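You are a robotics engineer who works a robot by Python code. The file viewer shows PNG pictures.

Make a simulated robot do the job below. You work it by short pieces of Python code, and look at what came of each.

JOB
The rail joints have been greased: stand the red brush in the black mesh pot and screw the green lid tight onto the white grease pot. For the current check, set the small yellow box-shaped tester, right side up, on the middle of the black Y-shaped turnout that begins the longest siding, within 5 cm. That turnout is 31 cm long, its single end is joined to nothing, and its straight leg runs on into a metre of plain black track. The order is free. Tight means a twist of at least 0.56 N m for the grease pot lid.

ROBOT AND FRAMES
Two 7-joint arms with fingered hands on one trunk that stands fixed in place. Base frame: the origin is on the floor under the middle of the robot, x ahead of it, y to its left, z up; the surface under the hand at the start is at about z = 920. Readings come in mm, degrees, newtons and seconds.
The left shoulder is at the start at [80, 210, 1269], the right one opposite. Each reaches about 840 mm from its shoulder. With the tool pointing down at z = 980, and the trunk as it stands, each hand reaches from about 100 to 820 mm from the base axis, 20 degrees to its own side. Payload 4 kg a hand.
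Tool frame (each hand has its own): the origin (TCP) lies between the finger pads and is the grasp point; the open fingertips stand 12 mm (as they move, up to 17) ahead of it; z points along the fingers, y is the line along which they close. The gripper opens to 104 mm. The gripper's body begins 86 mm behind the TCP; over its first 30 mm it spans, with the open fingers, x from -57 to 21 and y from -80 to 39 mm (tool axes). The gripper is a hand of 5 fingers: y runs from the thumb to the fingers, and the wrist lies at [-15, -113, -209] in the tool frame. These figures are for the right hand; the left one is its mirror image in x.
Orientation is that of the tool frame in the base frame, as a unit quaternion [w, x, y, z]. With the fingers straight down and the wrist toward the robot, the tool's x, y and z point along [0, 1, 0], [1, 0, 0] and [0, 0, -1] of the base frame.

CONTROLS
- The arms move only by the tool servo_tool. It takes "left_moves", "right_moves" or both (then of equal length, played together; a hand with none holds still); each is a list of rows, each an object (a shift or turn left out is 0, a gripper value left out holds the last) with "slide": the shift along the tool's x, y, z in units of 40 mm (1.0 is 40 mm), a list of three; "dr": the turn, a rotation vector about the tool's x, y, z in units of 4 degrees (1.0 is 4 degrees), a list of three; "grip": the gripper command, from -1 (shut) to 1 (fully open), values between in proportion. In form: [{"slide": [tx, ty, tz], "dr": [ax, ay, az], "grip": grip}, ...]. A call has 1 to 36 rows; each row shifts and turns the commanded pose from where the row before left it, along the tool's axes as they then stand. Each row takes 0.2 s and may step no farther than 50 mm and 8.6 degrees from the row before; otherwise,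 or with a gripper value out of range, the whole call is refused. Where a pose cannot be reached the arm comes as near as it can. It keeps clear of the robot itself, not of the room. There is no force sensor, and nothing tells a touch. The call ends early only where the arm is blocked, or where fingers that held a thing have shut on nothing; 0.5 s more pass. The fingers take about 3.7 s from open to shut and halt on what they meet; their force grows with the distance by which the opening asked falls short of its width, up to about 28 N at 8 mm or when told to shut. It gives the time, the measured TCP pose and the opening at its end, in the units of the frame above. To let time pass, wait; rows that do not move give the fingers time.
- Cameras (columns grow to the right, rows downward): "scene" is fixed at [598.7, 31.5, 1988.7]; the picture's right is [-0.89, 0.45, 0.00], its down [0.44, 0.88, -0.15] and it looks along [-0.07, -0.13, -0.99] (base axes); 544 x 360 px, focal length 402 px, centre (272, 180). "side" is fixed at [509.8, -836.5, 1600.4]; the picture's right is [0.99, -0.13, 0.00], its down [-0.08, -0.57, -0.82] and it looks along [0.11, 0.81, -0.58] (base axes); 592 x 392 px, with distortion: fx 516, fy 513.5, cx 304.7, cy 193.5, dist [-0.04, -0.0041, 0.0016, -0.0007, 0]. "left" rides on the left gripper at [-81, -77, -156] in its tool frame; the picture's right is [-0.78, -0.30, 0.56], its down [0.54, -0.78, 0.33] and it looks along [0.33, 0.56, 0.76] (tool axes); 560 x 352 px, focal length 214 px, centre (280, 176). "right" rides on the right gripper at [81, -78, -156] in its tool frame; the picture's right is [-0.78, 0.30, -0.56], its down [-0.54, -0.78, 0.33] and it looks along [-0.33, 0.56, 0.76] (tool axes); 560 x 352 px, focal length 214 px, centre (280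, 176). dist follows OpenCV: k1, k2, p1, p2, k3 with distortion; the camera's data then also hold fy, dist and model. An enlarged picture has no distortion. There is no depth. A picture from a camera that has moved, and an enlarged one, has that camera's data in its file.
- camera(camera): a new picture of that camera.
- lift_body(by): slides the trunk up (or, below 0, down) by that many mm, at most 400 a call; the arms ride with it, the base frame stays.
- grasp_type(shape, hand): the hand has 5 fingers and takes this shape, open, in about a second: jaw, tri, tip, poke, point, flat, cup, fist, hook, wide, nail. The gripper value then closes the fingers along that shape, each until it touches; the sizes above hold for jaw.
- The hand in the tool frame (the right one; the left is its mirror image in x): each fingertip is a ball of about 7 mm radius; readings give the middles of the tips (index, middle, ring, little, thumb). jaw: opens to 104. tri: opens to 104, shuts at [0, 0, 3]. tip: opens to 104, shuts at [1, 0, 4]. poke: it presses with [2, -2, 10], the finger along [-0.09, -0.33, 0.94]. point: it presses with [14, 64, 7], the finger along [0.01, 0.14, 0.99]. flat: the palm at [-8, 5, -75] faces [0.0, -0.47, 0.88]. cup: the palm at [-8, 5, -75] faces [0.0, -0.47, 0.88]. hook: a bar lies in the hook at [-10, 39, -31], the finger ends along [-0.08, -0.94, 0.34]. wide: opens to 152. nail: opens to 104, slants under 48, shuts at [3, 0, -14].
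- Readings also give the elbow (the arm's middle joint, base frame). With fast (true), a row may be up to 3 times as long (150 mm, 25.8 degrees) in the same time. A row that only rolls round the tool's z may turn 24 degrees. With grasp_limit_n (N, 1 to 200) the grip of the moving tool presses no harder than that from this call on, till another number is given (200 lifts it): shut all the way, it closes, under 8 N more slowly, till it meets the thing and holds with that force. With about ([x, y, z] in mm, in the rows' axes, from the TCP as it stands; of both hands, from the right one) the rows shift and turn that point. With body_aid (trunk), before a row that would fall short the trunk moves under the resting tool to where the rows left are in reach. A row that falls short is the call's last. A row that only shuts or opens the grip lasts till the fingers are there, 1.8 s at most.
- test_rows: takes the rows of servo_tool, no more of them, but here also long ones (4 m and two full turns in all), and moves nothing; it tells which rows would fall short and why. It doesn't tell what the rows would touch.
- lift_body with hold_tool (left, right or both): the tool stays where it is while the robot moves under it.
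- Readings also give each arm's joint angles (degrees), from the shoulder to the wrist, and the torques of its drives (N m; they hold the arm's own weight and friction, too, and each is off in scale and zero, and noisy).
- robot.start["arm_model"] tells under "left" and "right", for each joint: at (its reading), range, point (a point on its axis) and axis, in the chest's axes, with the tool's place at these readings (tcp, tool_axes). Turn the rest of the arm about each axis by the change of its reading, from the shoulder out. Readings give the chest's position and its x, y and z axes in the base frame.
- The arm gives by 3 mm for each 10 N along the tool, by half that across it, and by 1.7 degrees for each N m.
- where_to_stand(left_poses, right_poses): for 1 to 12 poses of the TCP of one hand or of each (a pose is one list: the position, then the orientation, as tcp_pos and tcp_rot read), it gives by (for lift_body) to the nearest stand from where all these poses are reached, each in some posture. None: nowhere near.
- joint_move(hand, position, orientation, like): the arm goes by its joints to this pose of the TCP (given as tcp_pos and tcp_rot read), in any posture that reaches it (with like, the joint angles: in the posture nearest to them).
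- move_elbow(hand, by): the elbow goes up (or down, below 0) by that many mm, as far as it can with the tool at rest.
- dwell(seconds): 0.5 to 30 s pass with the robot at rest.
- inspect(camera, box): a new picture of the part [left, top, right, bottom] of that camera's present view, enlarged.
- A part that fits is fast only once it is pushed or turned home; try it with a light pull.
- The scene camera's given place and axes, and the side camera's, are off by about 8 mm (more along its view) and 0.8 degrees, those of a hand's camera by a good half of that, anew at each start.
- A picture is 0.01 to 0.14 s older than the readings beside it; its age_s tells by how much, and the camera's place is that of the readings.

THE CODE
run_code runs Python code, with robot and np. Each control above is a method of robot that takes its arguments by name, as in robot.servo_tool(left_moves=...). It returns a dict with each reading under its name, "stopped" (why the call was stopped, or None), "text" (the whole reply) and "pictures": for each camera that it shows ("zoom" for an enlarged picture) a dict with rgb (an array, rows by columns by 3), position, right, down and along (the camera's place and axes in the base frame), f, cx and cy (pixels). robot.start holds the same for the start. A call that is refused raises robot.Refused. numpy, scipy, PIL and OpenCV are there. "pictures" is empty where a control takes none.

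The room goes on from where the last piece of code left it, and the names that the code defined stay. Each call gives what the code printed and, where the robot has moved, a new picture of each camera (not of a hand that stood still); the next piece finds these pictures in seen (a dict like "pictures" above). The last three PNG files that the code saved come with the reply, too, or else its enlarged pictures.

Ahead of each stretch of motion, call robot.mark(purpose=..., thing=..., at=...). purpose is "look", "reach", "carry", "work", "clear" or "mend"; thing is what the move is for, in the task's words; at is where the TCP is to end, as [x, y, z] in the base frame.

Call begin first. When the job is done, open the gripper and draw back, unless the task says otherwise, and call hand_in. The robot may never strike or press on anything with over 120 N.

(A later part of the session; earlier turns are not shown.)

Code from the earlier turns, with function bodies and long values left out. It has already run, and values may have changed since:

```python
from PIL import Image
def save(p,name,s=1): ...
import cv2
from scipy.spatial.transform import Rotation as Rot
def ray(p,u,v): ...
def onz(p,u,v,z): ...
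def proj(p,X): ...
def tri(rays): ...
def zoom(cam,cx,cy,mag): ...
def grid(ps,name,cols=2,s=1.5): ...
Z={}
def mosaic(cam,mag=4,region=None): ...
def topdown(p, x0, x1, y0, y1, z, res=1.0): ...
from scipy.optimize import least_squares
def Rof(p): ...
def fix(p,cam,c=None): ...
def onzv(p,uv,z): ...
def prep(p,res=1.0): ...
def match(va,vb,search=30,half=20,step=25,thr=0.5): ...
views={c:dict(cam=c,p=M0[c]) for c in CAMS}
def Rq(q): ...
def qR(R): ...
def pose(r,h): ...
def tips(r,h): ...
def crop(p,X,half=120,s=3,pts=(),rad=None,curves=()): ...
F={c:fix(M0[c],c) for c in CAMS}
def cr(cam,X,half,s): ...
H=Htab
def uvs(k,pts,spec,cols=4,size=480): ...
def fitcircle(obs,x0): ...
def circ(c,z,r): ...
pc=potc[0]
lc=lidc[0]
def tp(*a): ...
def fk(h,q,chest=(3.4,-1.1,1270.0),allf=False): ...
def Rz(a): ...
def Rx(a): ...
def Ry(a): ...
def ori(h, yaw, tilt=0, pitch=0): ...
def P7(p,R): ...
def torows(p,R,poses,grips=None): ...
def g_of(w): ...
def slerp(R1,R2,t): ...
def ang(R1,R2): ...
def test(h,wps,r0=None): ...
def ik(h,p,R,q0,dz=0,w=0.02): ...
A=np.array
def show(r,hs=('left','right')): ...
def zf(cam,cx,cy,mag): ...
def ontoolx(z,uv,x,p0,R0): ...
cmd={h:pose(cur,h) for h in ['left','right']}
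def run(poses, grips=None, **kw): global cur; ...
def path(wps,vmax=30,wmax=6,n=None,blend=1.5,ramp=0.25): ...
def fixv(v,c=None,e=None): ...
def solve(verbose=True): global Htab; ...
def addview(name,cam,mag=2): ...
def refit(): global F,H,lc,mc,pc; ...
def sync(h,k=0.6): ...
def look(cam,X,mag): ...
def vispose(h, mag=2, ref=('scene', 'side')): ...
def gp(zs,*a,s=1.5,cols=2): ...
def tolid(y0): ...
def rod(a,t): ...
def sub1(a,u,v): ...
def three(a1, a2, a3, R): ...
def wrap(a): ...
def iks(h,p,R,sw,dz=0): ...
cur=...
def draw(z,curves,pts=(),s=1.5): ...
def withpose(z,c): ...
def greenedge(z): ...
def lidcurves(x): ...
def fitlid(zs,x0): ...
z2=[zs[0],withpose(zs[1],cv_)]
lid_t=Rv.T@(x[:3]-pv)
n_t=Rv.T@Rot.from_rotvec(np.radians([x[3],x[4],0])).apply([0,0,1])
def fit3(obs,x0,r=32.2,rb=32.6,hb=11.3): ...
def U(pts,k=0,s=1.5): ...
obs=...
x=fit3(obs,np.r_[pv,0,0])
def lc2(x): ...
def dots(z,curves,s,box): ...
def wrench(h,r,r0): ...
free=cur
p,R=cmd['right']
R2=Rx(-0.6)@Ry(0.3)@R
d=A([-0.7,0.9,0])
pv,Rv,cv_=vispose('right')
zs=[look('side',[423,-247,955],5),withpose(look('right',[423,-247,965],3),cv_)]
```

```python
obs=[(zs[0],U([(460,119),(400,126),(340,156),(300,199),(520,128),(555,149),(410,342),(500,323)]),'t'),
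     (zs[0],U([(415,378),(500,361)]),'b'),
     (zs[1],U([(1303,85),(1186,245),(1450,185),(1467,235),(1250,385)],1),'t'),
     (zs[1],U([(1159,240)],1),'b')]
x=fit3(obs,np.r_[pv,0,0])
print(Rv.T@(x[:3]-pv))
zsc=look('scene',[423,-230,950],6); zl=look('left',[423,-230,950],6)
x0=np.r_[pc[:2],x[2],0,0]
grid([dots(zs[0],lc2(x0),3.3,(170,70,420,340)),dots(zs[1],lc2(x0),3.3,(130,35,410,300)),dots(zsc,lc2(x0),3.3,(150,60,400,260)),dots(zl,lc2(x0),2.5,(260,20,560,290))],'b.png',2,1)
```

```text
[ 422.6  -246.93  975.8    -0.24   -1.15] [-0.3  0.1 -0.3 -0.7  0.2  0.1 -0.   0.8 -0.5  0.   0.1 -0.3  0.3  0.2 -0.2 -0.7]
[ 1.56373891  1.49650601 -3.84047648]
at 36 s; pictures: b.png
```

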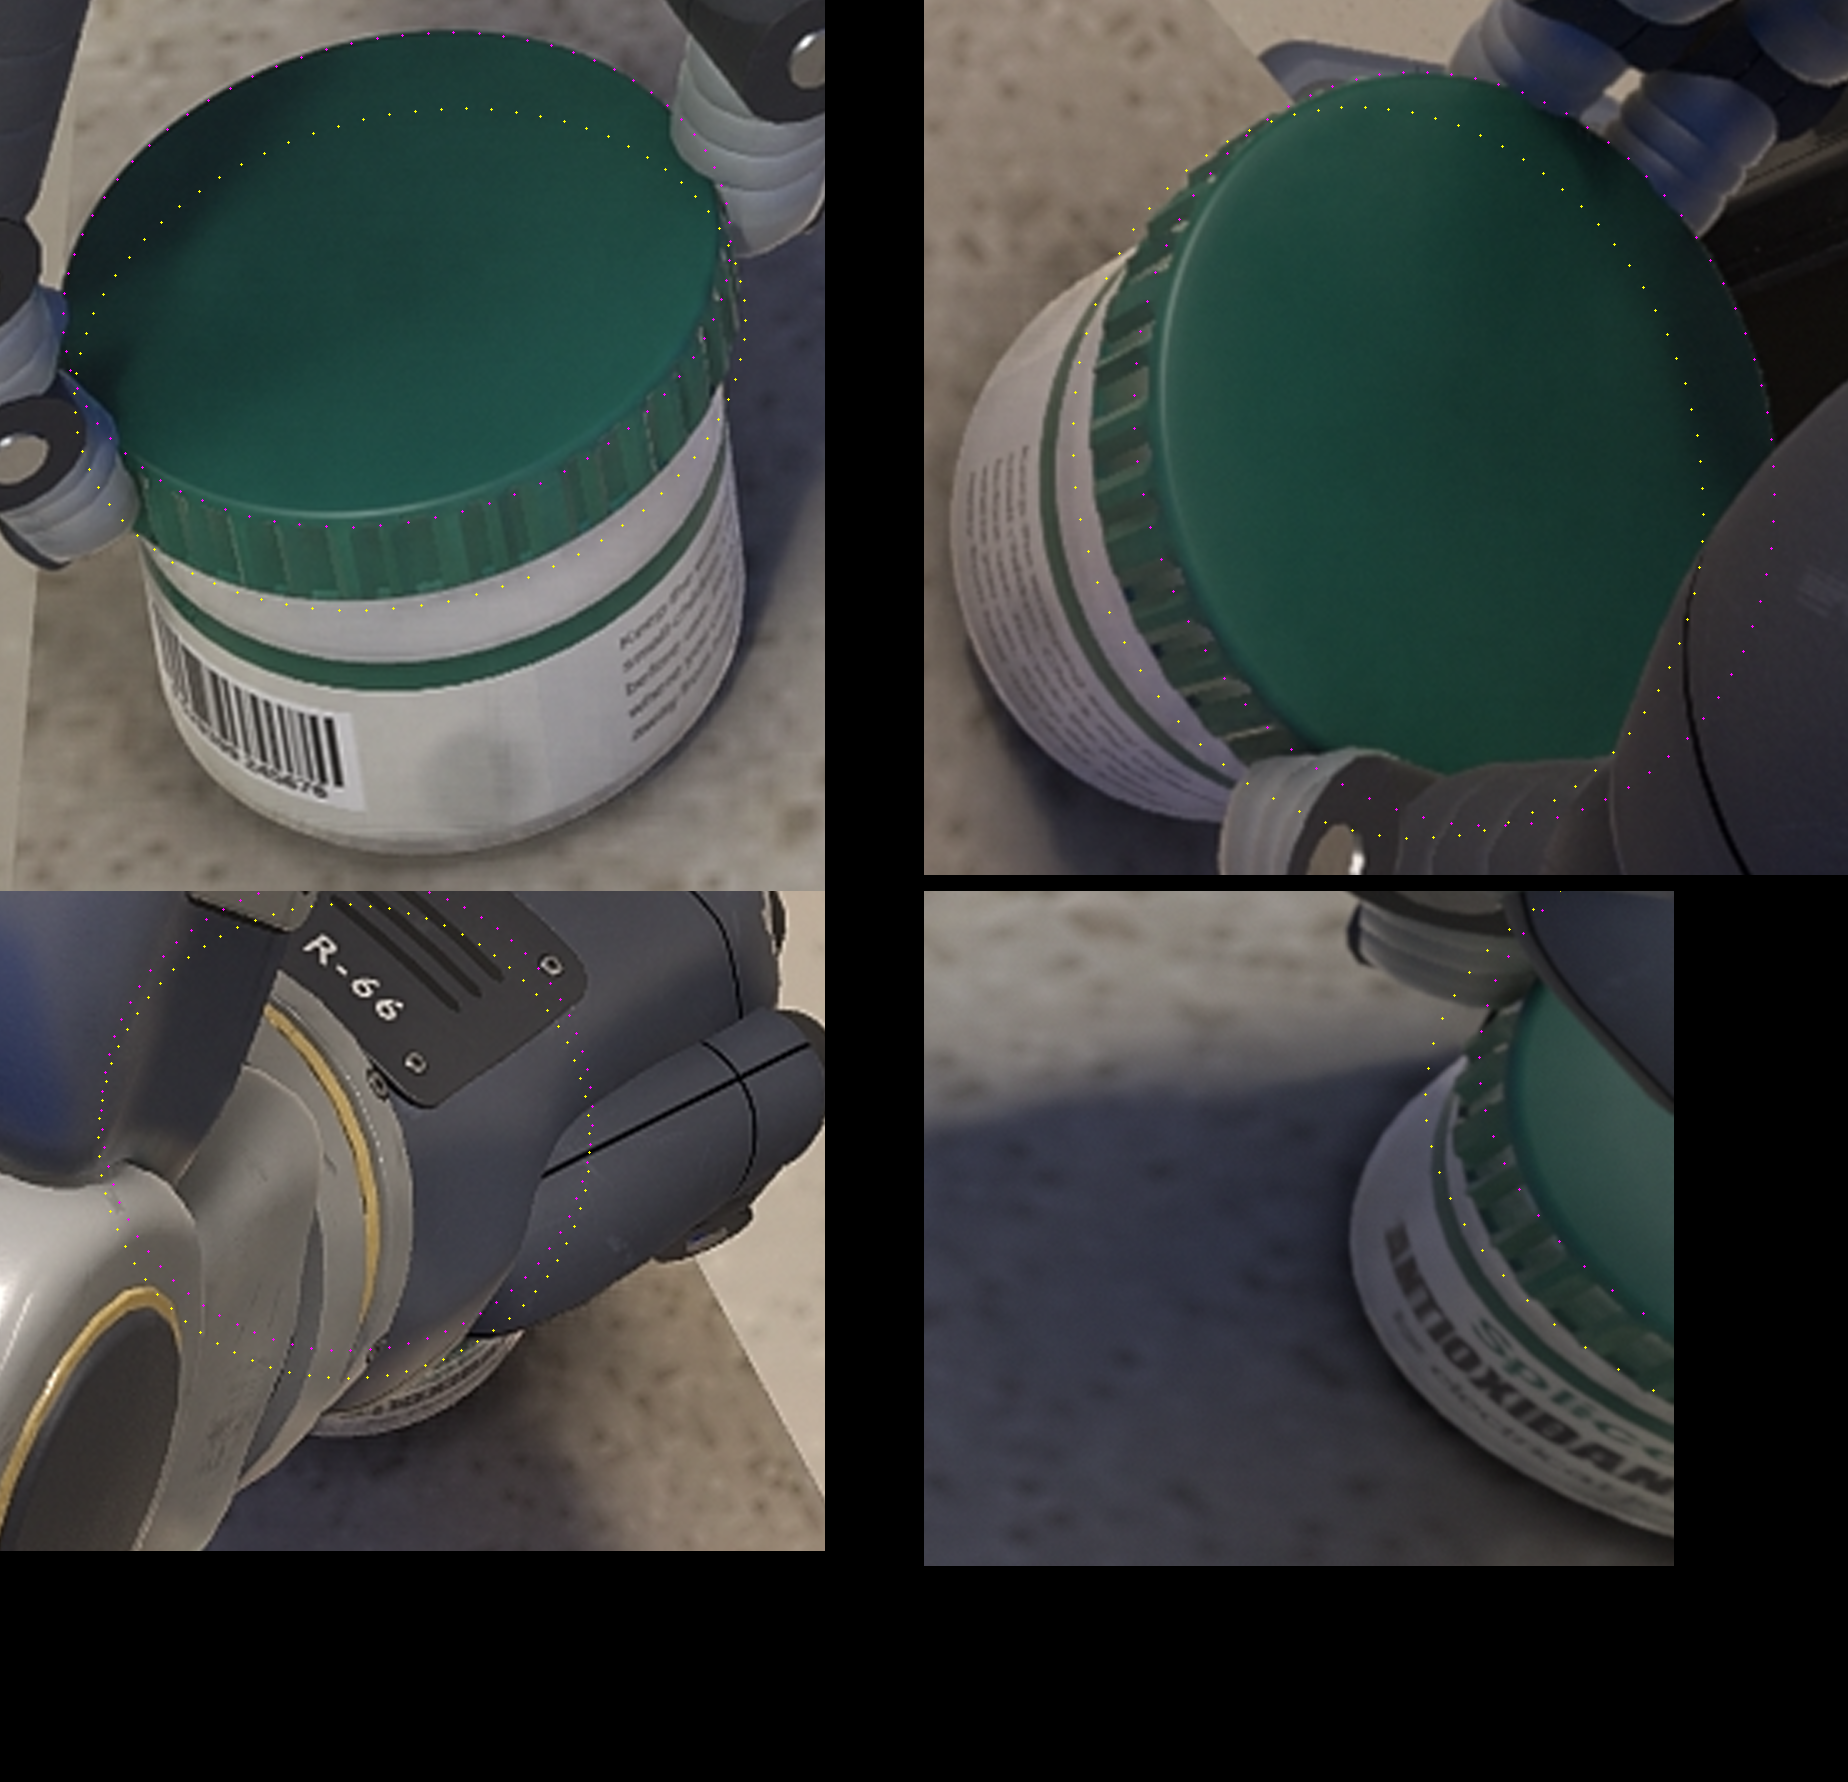

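```python
pl,Rl_,cl_=vispose('left')
zl=withpose(zl,cl_)
def unwrap(z,c,r=29.2,z0=None,z1=None,res=0.125,a0=-180,a1=180,ares=0.2):
    z0=H-2 if z0 is None else z0; z1=H+58 if z1 is None else z1
    a=np.radians(np.arange(a0,a1,ares)); zz=np.arange(z1,z0,-res); AA,ZZ=np.meshgrid(a,zz)
    P=np.stack([c[0]+r*np.cos(AA),c[1]+r*np.sin(AA),ZZ],-1); uv=proj(z,P).astype(np.float32)
    im=cv2.remap(np.asarray(z['rgb']).astype(np.uint8),uv[...,0],uv[...,1],cv2.INTER_CUBIC)
    vis=((z['position']-P)[...,0]*np.cos(AA)+(z['position']-P)[...,1]*np.sin(AA))>0
    im[~vis]=0
    for k in range(0,im.shape[0],40): im[k,::8]=(255,0,0)
    return im
Image.fromarray(np.vstack([unwrap(z,pc) for z in [zs[0],zs[1],zl]])).save('a.png')
for z in [zs[0],zs[1],zl]:
    d=z['position']-[pc[0],pc[1],962]; print(np.degrees(np.arctan2(d[1],d[0])),d[2]/(np.linalg.norm(d[:2])-31))
```

```text
vis left 835 [ 467.2   41.5 1257.8] diff [0.7 0.5 2.3] [ 0.05 -0.09  0.1 ]
-81.49741714869242 1.1233665536547557
-24.5332957092786 2.2330264216360374
98.2040942377715 2.487573991337811
at 36 s; pictures: a.png
```

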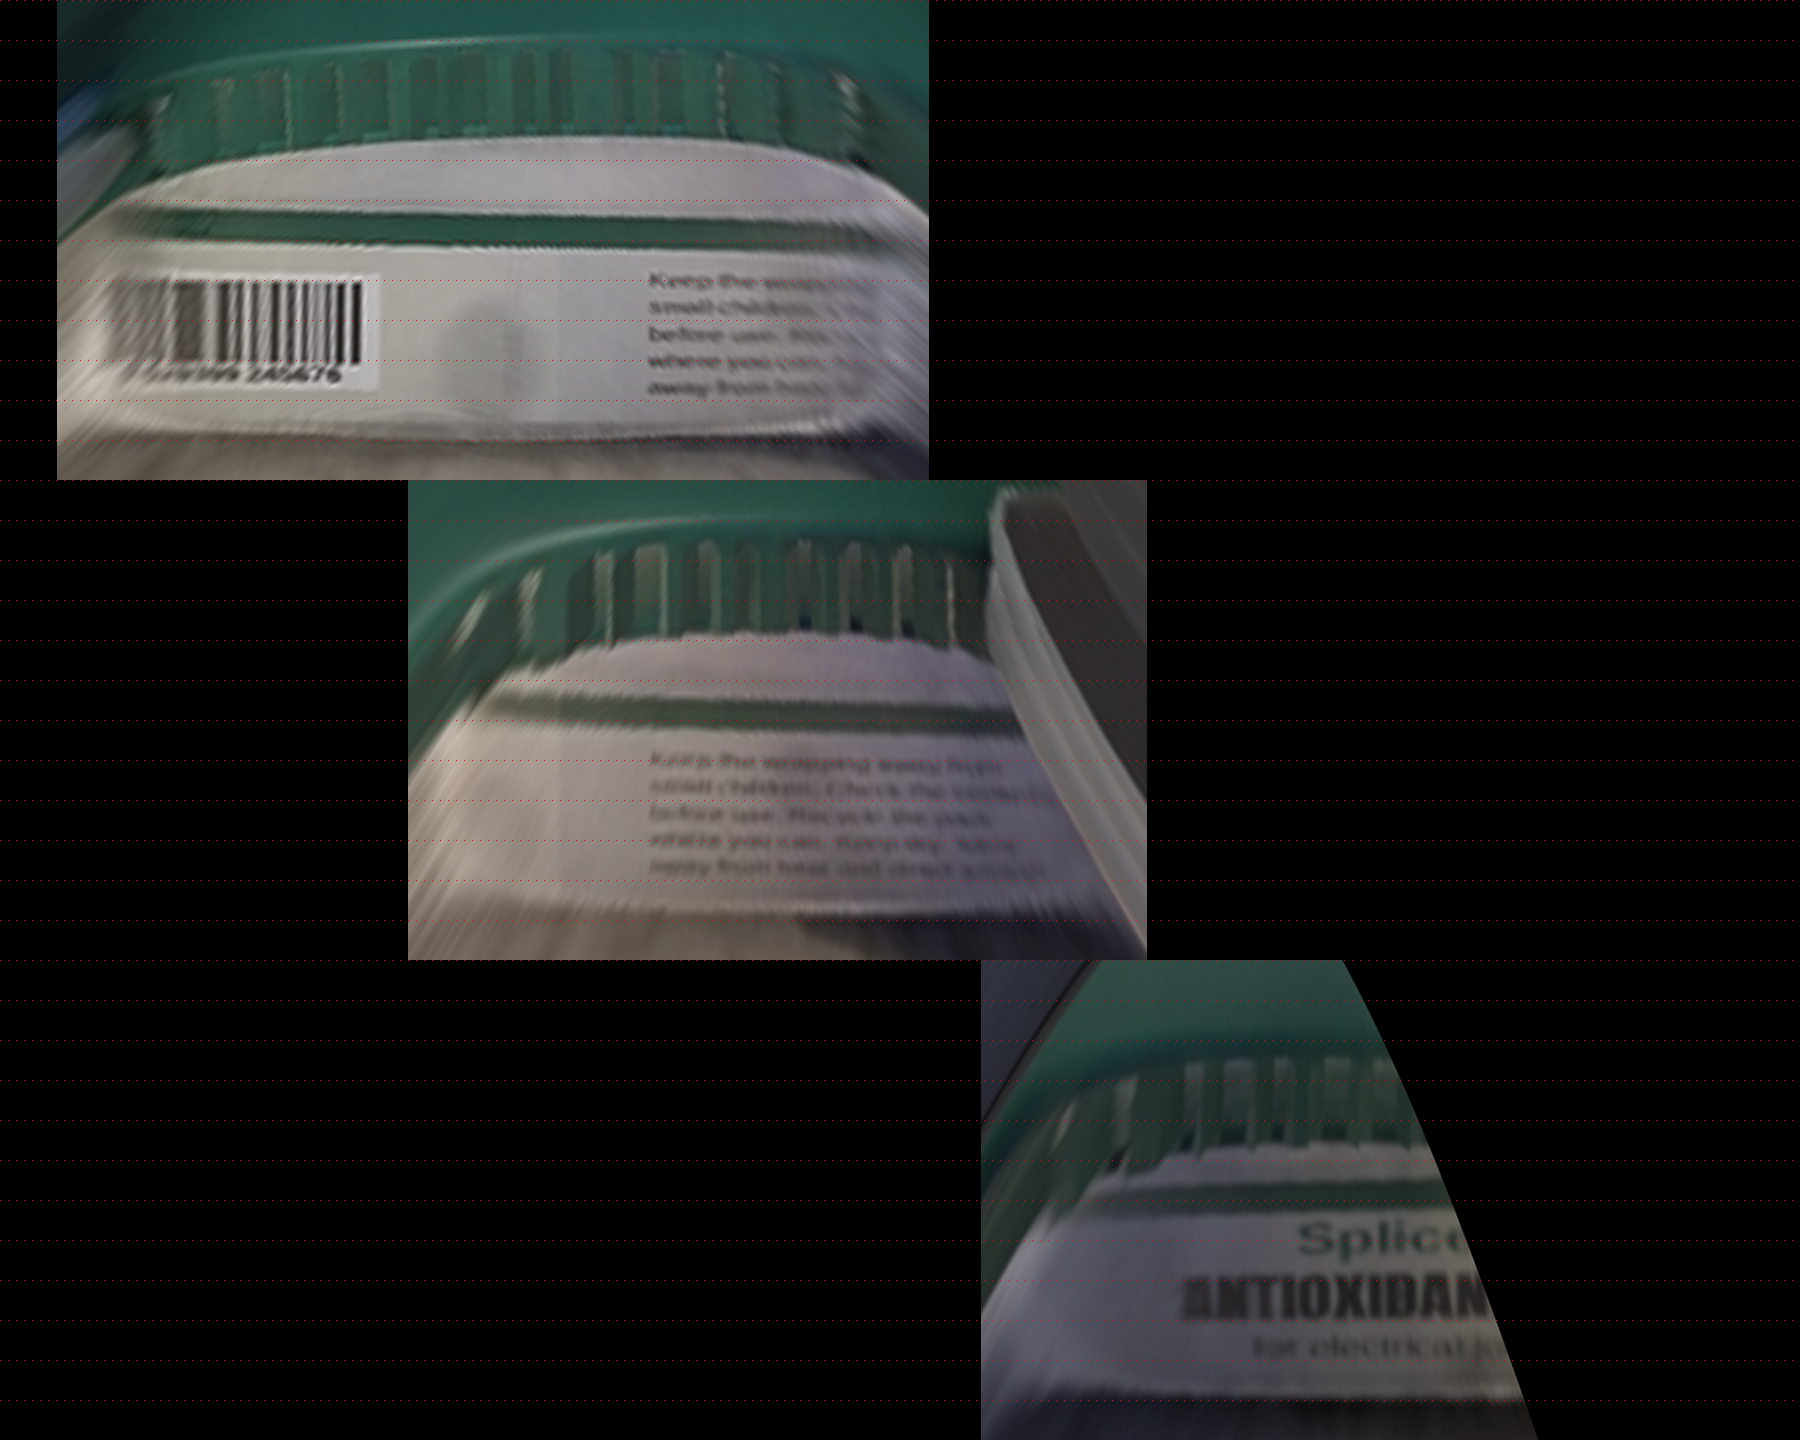

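```python
robot.mark(purpose='work',thing='green lid',at=[423,-247,966])
lid_t=A([1.5,1.7,2.])
p,R=cmd['right']; c=p+R@lid_t
c2=c+[0.8,0,0]; R2=Ry(1.8)@R
ps=[(c+[0.4,0,0]-Ry(0.9)@R@lid_t,Ry(0.9)@R),(c2-R2@lid_t,R2)]+[(c2-Rz(-a)@R2@lid_t,Rz(-a)@R2) for a in (2,6,11,16,20)]
r=run({'right':ps})
wrench('right',cur,free)
def jarlook(name='a.png',c=None,zc=955):
    global pv,Rv,cv_,zs
    c=pc if c is None else c
    pv,Rv,cv_=vispose('right')
    zs=[look('side',[c[0],c[1],zc],5),withpose(look('right',[c[0],c[1],zc+10],3),cv_),withpose(look('left',[423,-230,950],6),cl_)]
    Image.fromarray(np.vstack([unwrap(z,c) for z in zs])).save(name)
    grid([draw(z,[circ(pc,H+2,pc[3])]) for z in zs[:2]],'b.png',2,1)
jarlook()
```

```text
right rows 7 t 38.1 stopped None at [ 424.1 -244.9  972.8] err [-0.5  1.4  1.8] [-0.06 -0.15  0.48] w 50.2
   tips [[8.2, 35.8, 4.6], [-9.1, 35.3, 4.1], [-25.2, -3.8, -65.7], [-37.8, -5.7, -70.1], [-1.9, -36.6, 3.5]] 
   q [35.8, 88.7, -107.9, 69.0, 115.8, -106.0, -148.1] tq [1.34, 10.09, 2.4, 0.11, -0.26, -0.28, 0.18] elbow [311.9, -402.7, 1270.1] chest [2.3, 0.9, 1269.8]
  wrench on right F [2.  2.1 8.1] M [-0.11  0.11  0.23]
vis right 131 [ 424.7 -243.7  971.7] diff [ 0.6  1.2 -1.1] [-0.01 -0.13  0.03]
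at 38 s; pictures: scene, right, side, a.png, b.png
```

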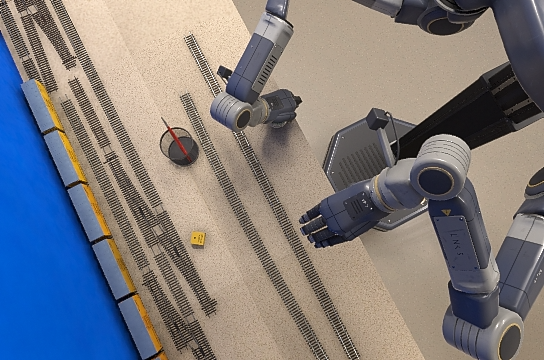

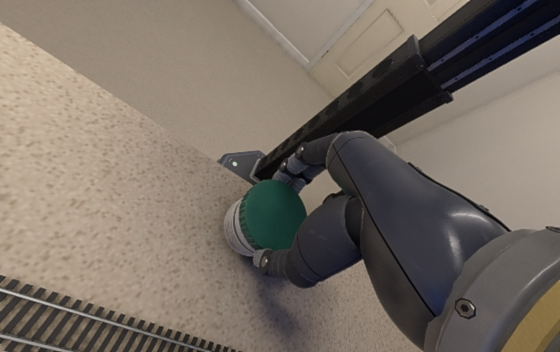

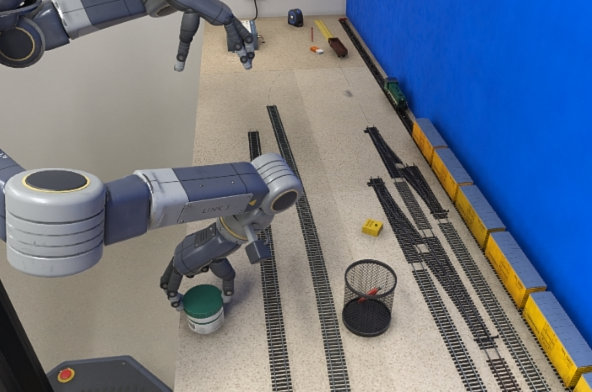

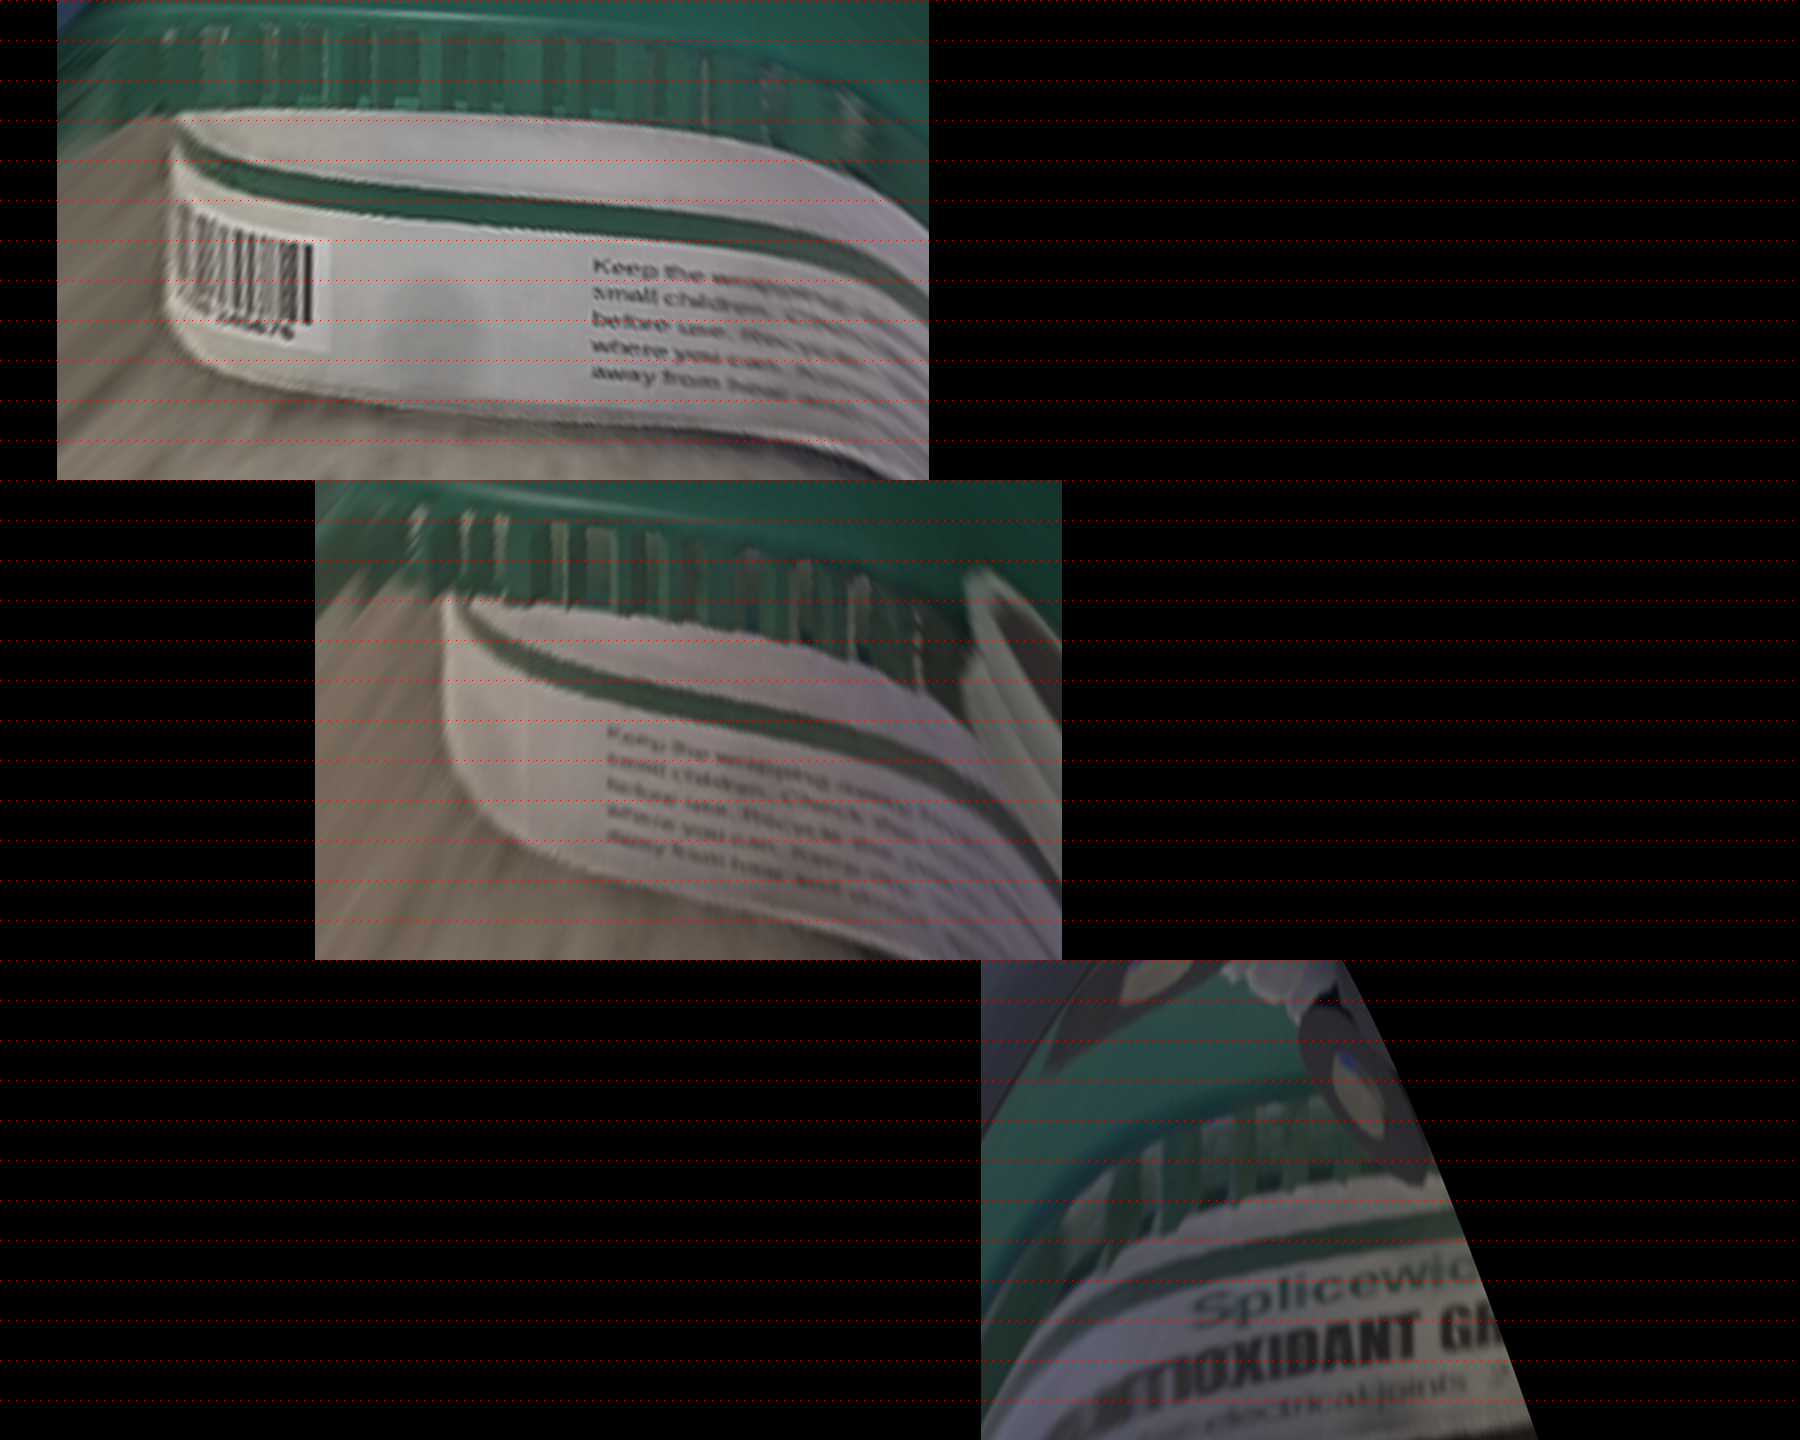

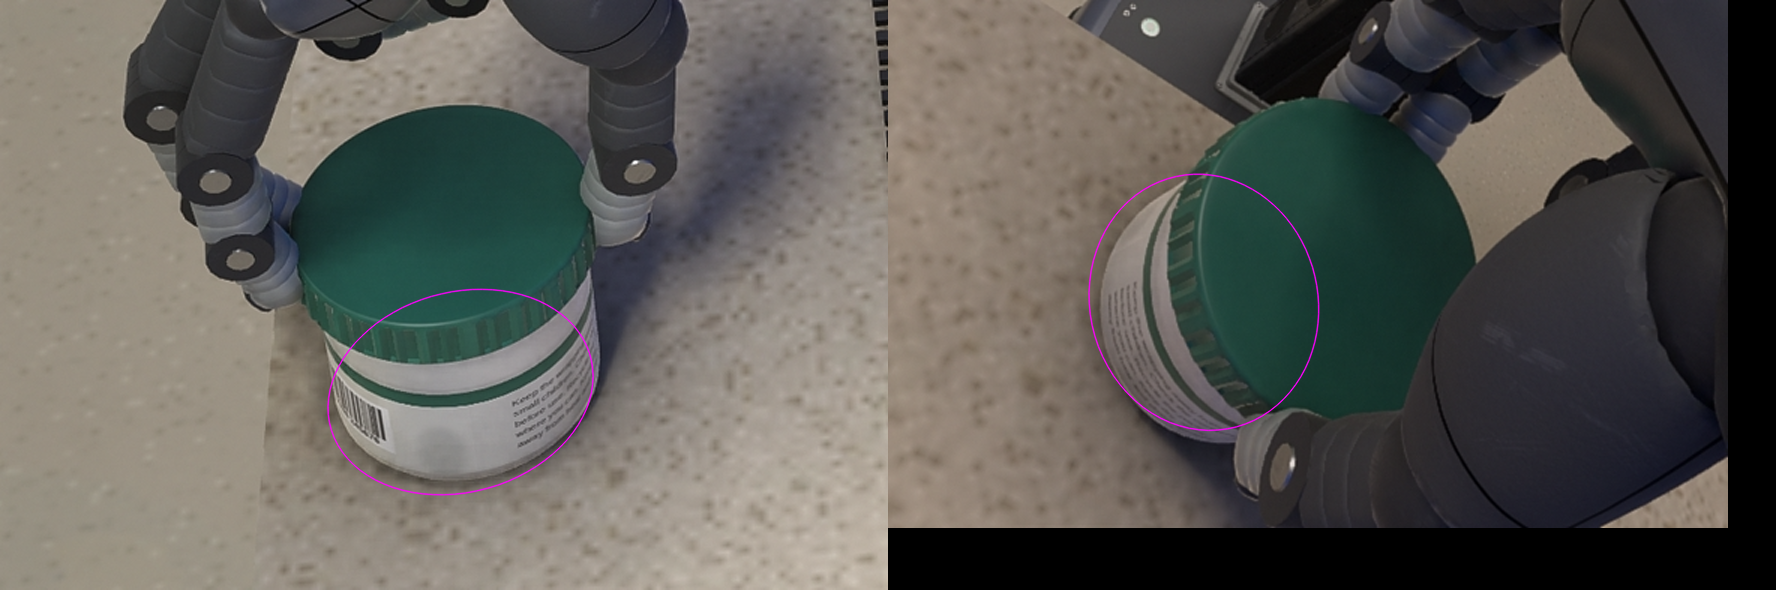

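```python
def edges(z,c,half=42,dz=0):
    d=z['position']-[c[0],c[1],962]; a0=np.degrees(np.arctan2(d[1],d[0])); L=[];B=[]
    zz=np.arange(H+50+dz,H+18+dz,-0.05)
    im=cv2.GaussianBlur(np.asarray(z['rgb']).astype(np.float32),(0,0),0.6)
    for a in np.radians(np.arange(a0-half,a0+half,1.0)):
        P=np.stack([c[0]+29.2*np.cos(a)+0*zz,c[1]+29.2*np.sin(a)+0*zz,zz],-1); uv=proj(z,P).astype(np.float32)
        v=cv2.remap(im,uv[None,:,0],uv[None,:,1],cv2.INTER_LINEAR)[0,:,0]
        th=0.5*(np.percentile(v,90)+np.percentile(v,15)); w=v>th
        ch=np.flatnonzero(np.diff(w.astype(int))); 
        # last rise = band bottom; the fall before = band top; the rise before = lid bottom
        if len(ch)>=3 and w[-1] and 35<ch[-1]-ch[-2]<100:
            B.append(uv[ch[-2]]); L.append(uv[ch[-3]])
    return A(L),A(B)
def relfit(zs,c,dz=0):
    E=[edges(z,c,dz=dz) for z in zs]; print([len(e[0]) for e in E])
    use=[(z,e) for z,e in zip(zs,E) if len(e[0])>5]
    s=least_squares(lambda x:np.concatenate([np.linalg.norm(onzv(z,e[1],x[2])[:,:2]-x[:2],axis=1)-29.2 for z,e in use]),[c[0],c[1],953+dz],loss='soft_l1',f_scale=0.1)
    j=s.x; print('jar band',np.round(j,2),np.round(np.median(np.abs(s.fun)),2))
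    def f(x):
        n=A([x[3],x[4],1.]);out=[]
        for z,e in use:
            P=onzv(z,e[0],0);d=P-z['position']; t=((x[:3]-z['position'])@n)/(d@n); Q=z['position']+d*t[:,None]
            out.append(np.linalg.norm(Q-x[:3],axis=1)-32.25)
        return np.concatenate(out+[x[3:]*1])
    s=least_squares(f,[j[0],j[1],964+dz,0,0],loss='soft_l1',f_scale=0.1); x=s.x
    print('lid bottom rel',np.round(x[:3]-j,2),'normal deg',np.round(np.degrees(x[3:]),1),np.round(np.median(np.abs(s.fun)),2)); return j,x
j,x=relfit(zs,pc[:2]+[2,2.5])
Image.fromarray(np.vstack([unwrap(z,j) for z in zs])).save('a.png')
Image.fromarray(np.vstack([unwrap(z,pc) for z in [F['side'],fixv(views['r2'])]])).save('b.png')
```

```text
[84, 84, 11]
jar band [ 425.49 -244.78  952.56] 0.03
lid bottom rel [-0.7   0.2  13.36] normal deg [-0.3 -0.6] 0.04
at 38 s; pictures: a.png, b.png
```

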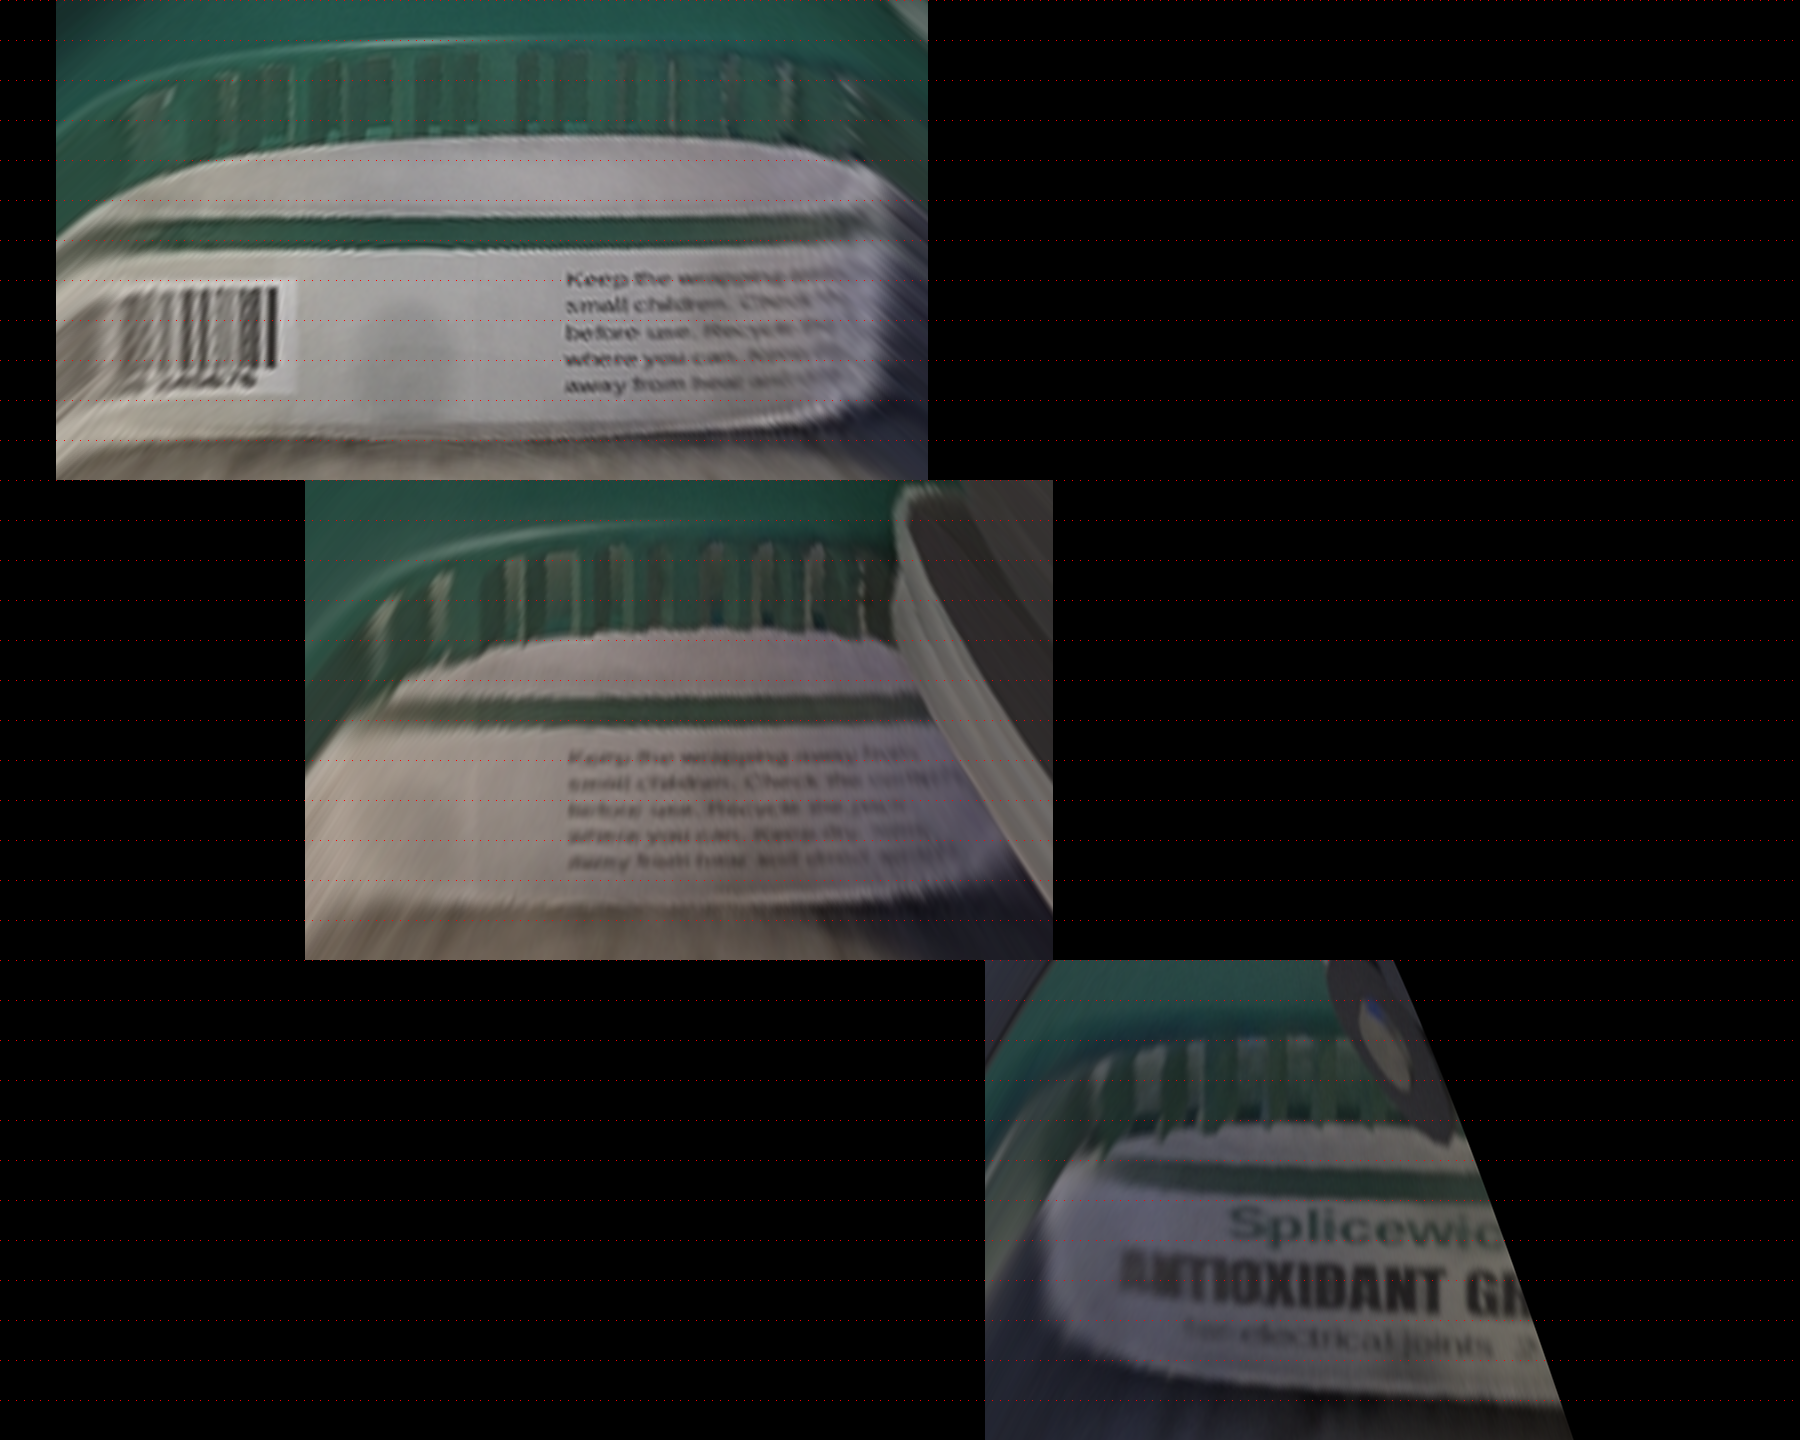

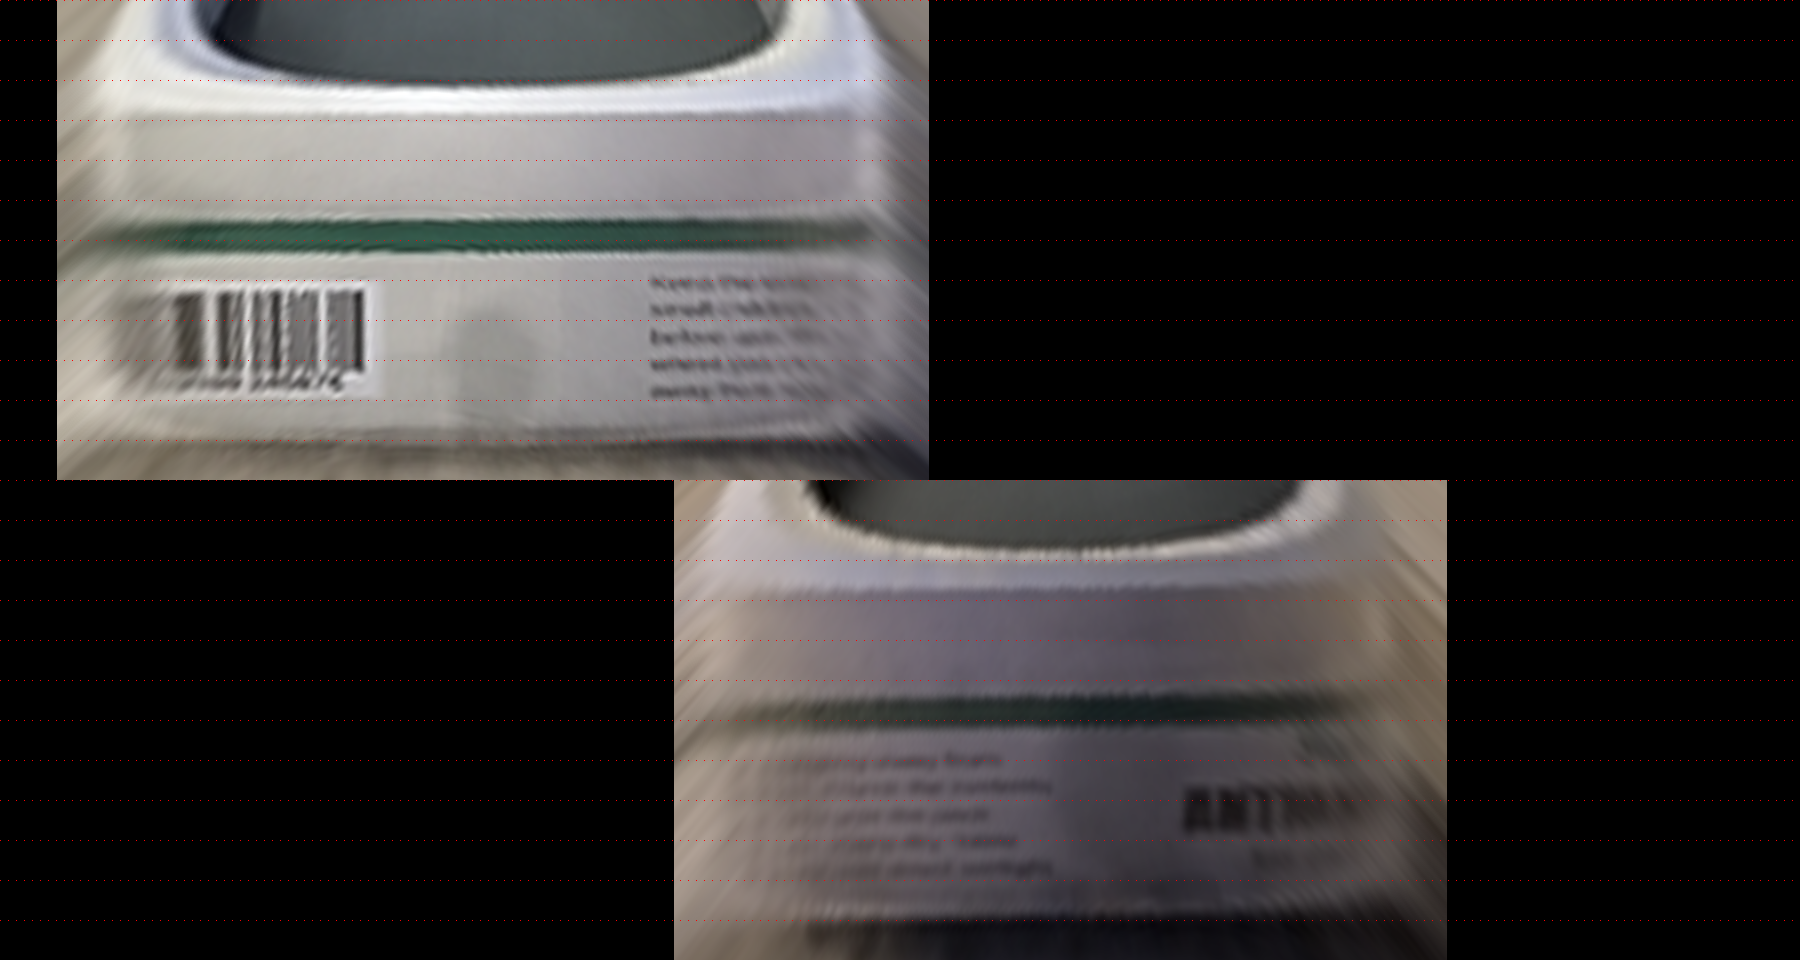

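```python
robot.mark(purpose='mend',thing='green lid',at=[426,-244,970])
p,R=cmd['right']
r=run({'right':[(p+[0.0,0,2.2],R),(p+[0.5,-0.2,4.0],R)]})
free=cur
jarlook(c=j)
j,x=relfit(zs,j)
```

```text
right rows 2 t 38.9 stopped None at [ 424.7 -246.4  973.6] err [-0.4  0.1 -1.4] [0.01 0.09 0.32] w 50.2
   tips [[8.2, 35.8, 4.6], [-8.8, 34.1, 3.9], [-25.2, -3.8, -65.7], [-37.8, -5.7, -70.1], [2.4, -35.3, 3.1]] 
   q [36.0, 88.7, -107.8, 69.0, 115.8, -106.4, -148.0] tq [0.4, 12.15, 3.84, -0.07, 0.26, -0.76, 0.12] elbow [311.8, -401.4, 1270.1] chest [4.4, -1.5, 1270.7]
vis right 130 [ 425.8 -245.   973.1] diff [ 1.1  1.4 -0.5] [ 0.07 -0.15 -0.06]
[83, 65, 5]
jar band [ 425.05 -246.73  952.59] 0.03
lid bottom rel [-0.13 -1.49 13.81] normal deg [ 0.7 -5.3] 0.04
at 39 s; pictures: scene, side, a.png, b.png
```

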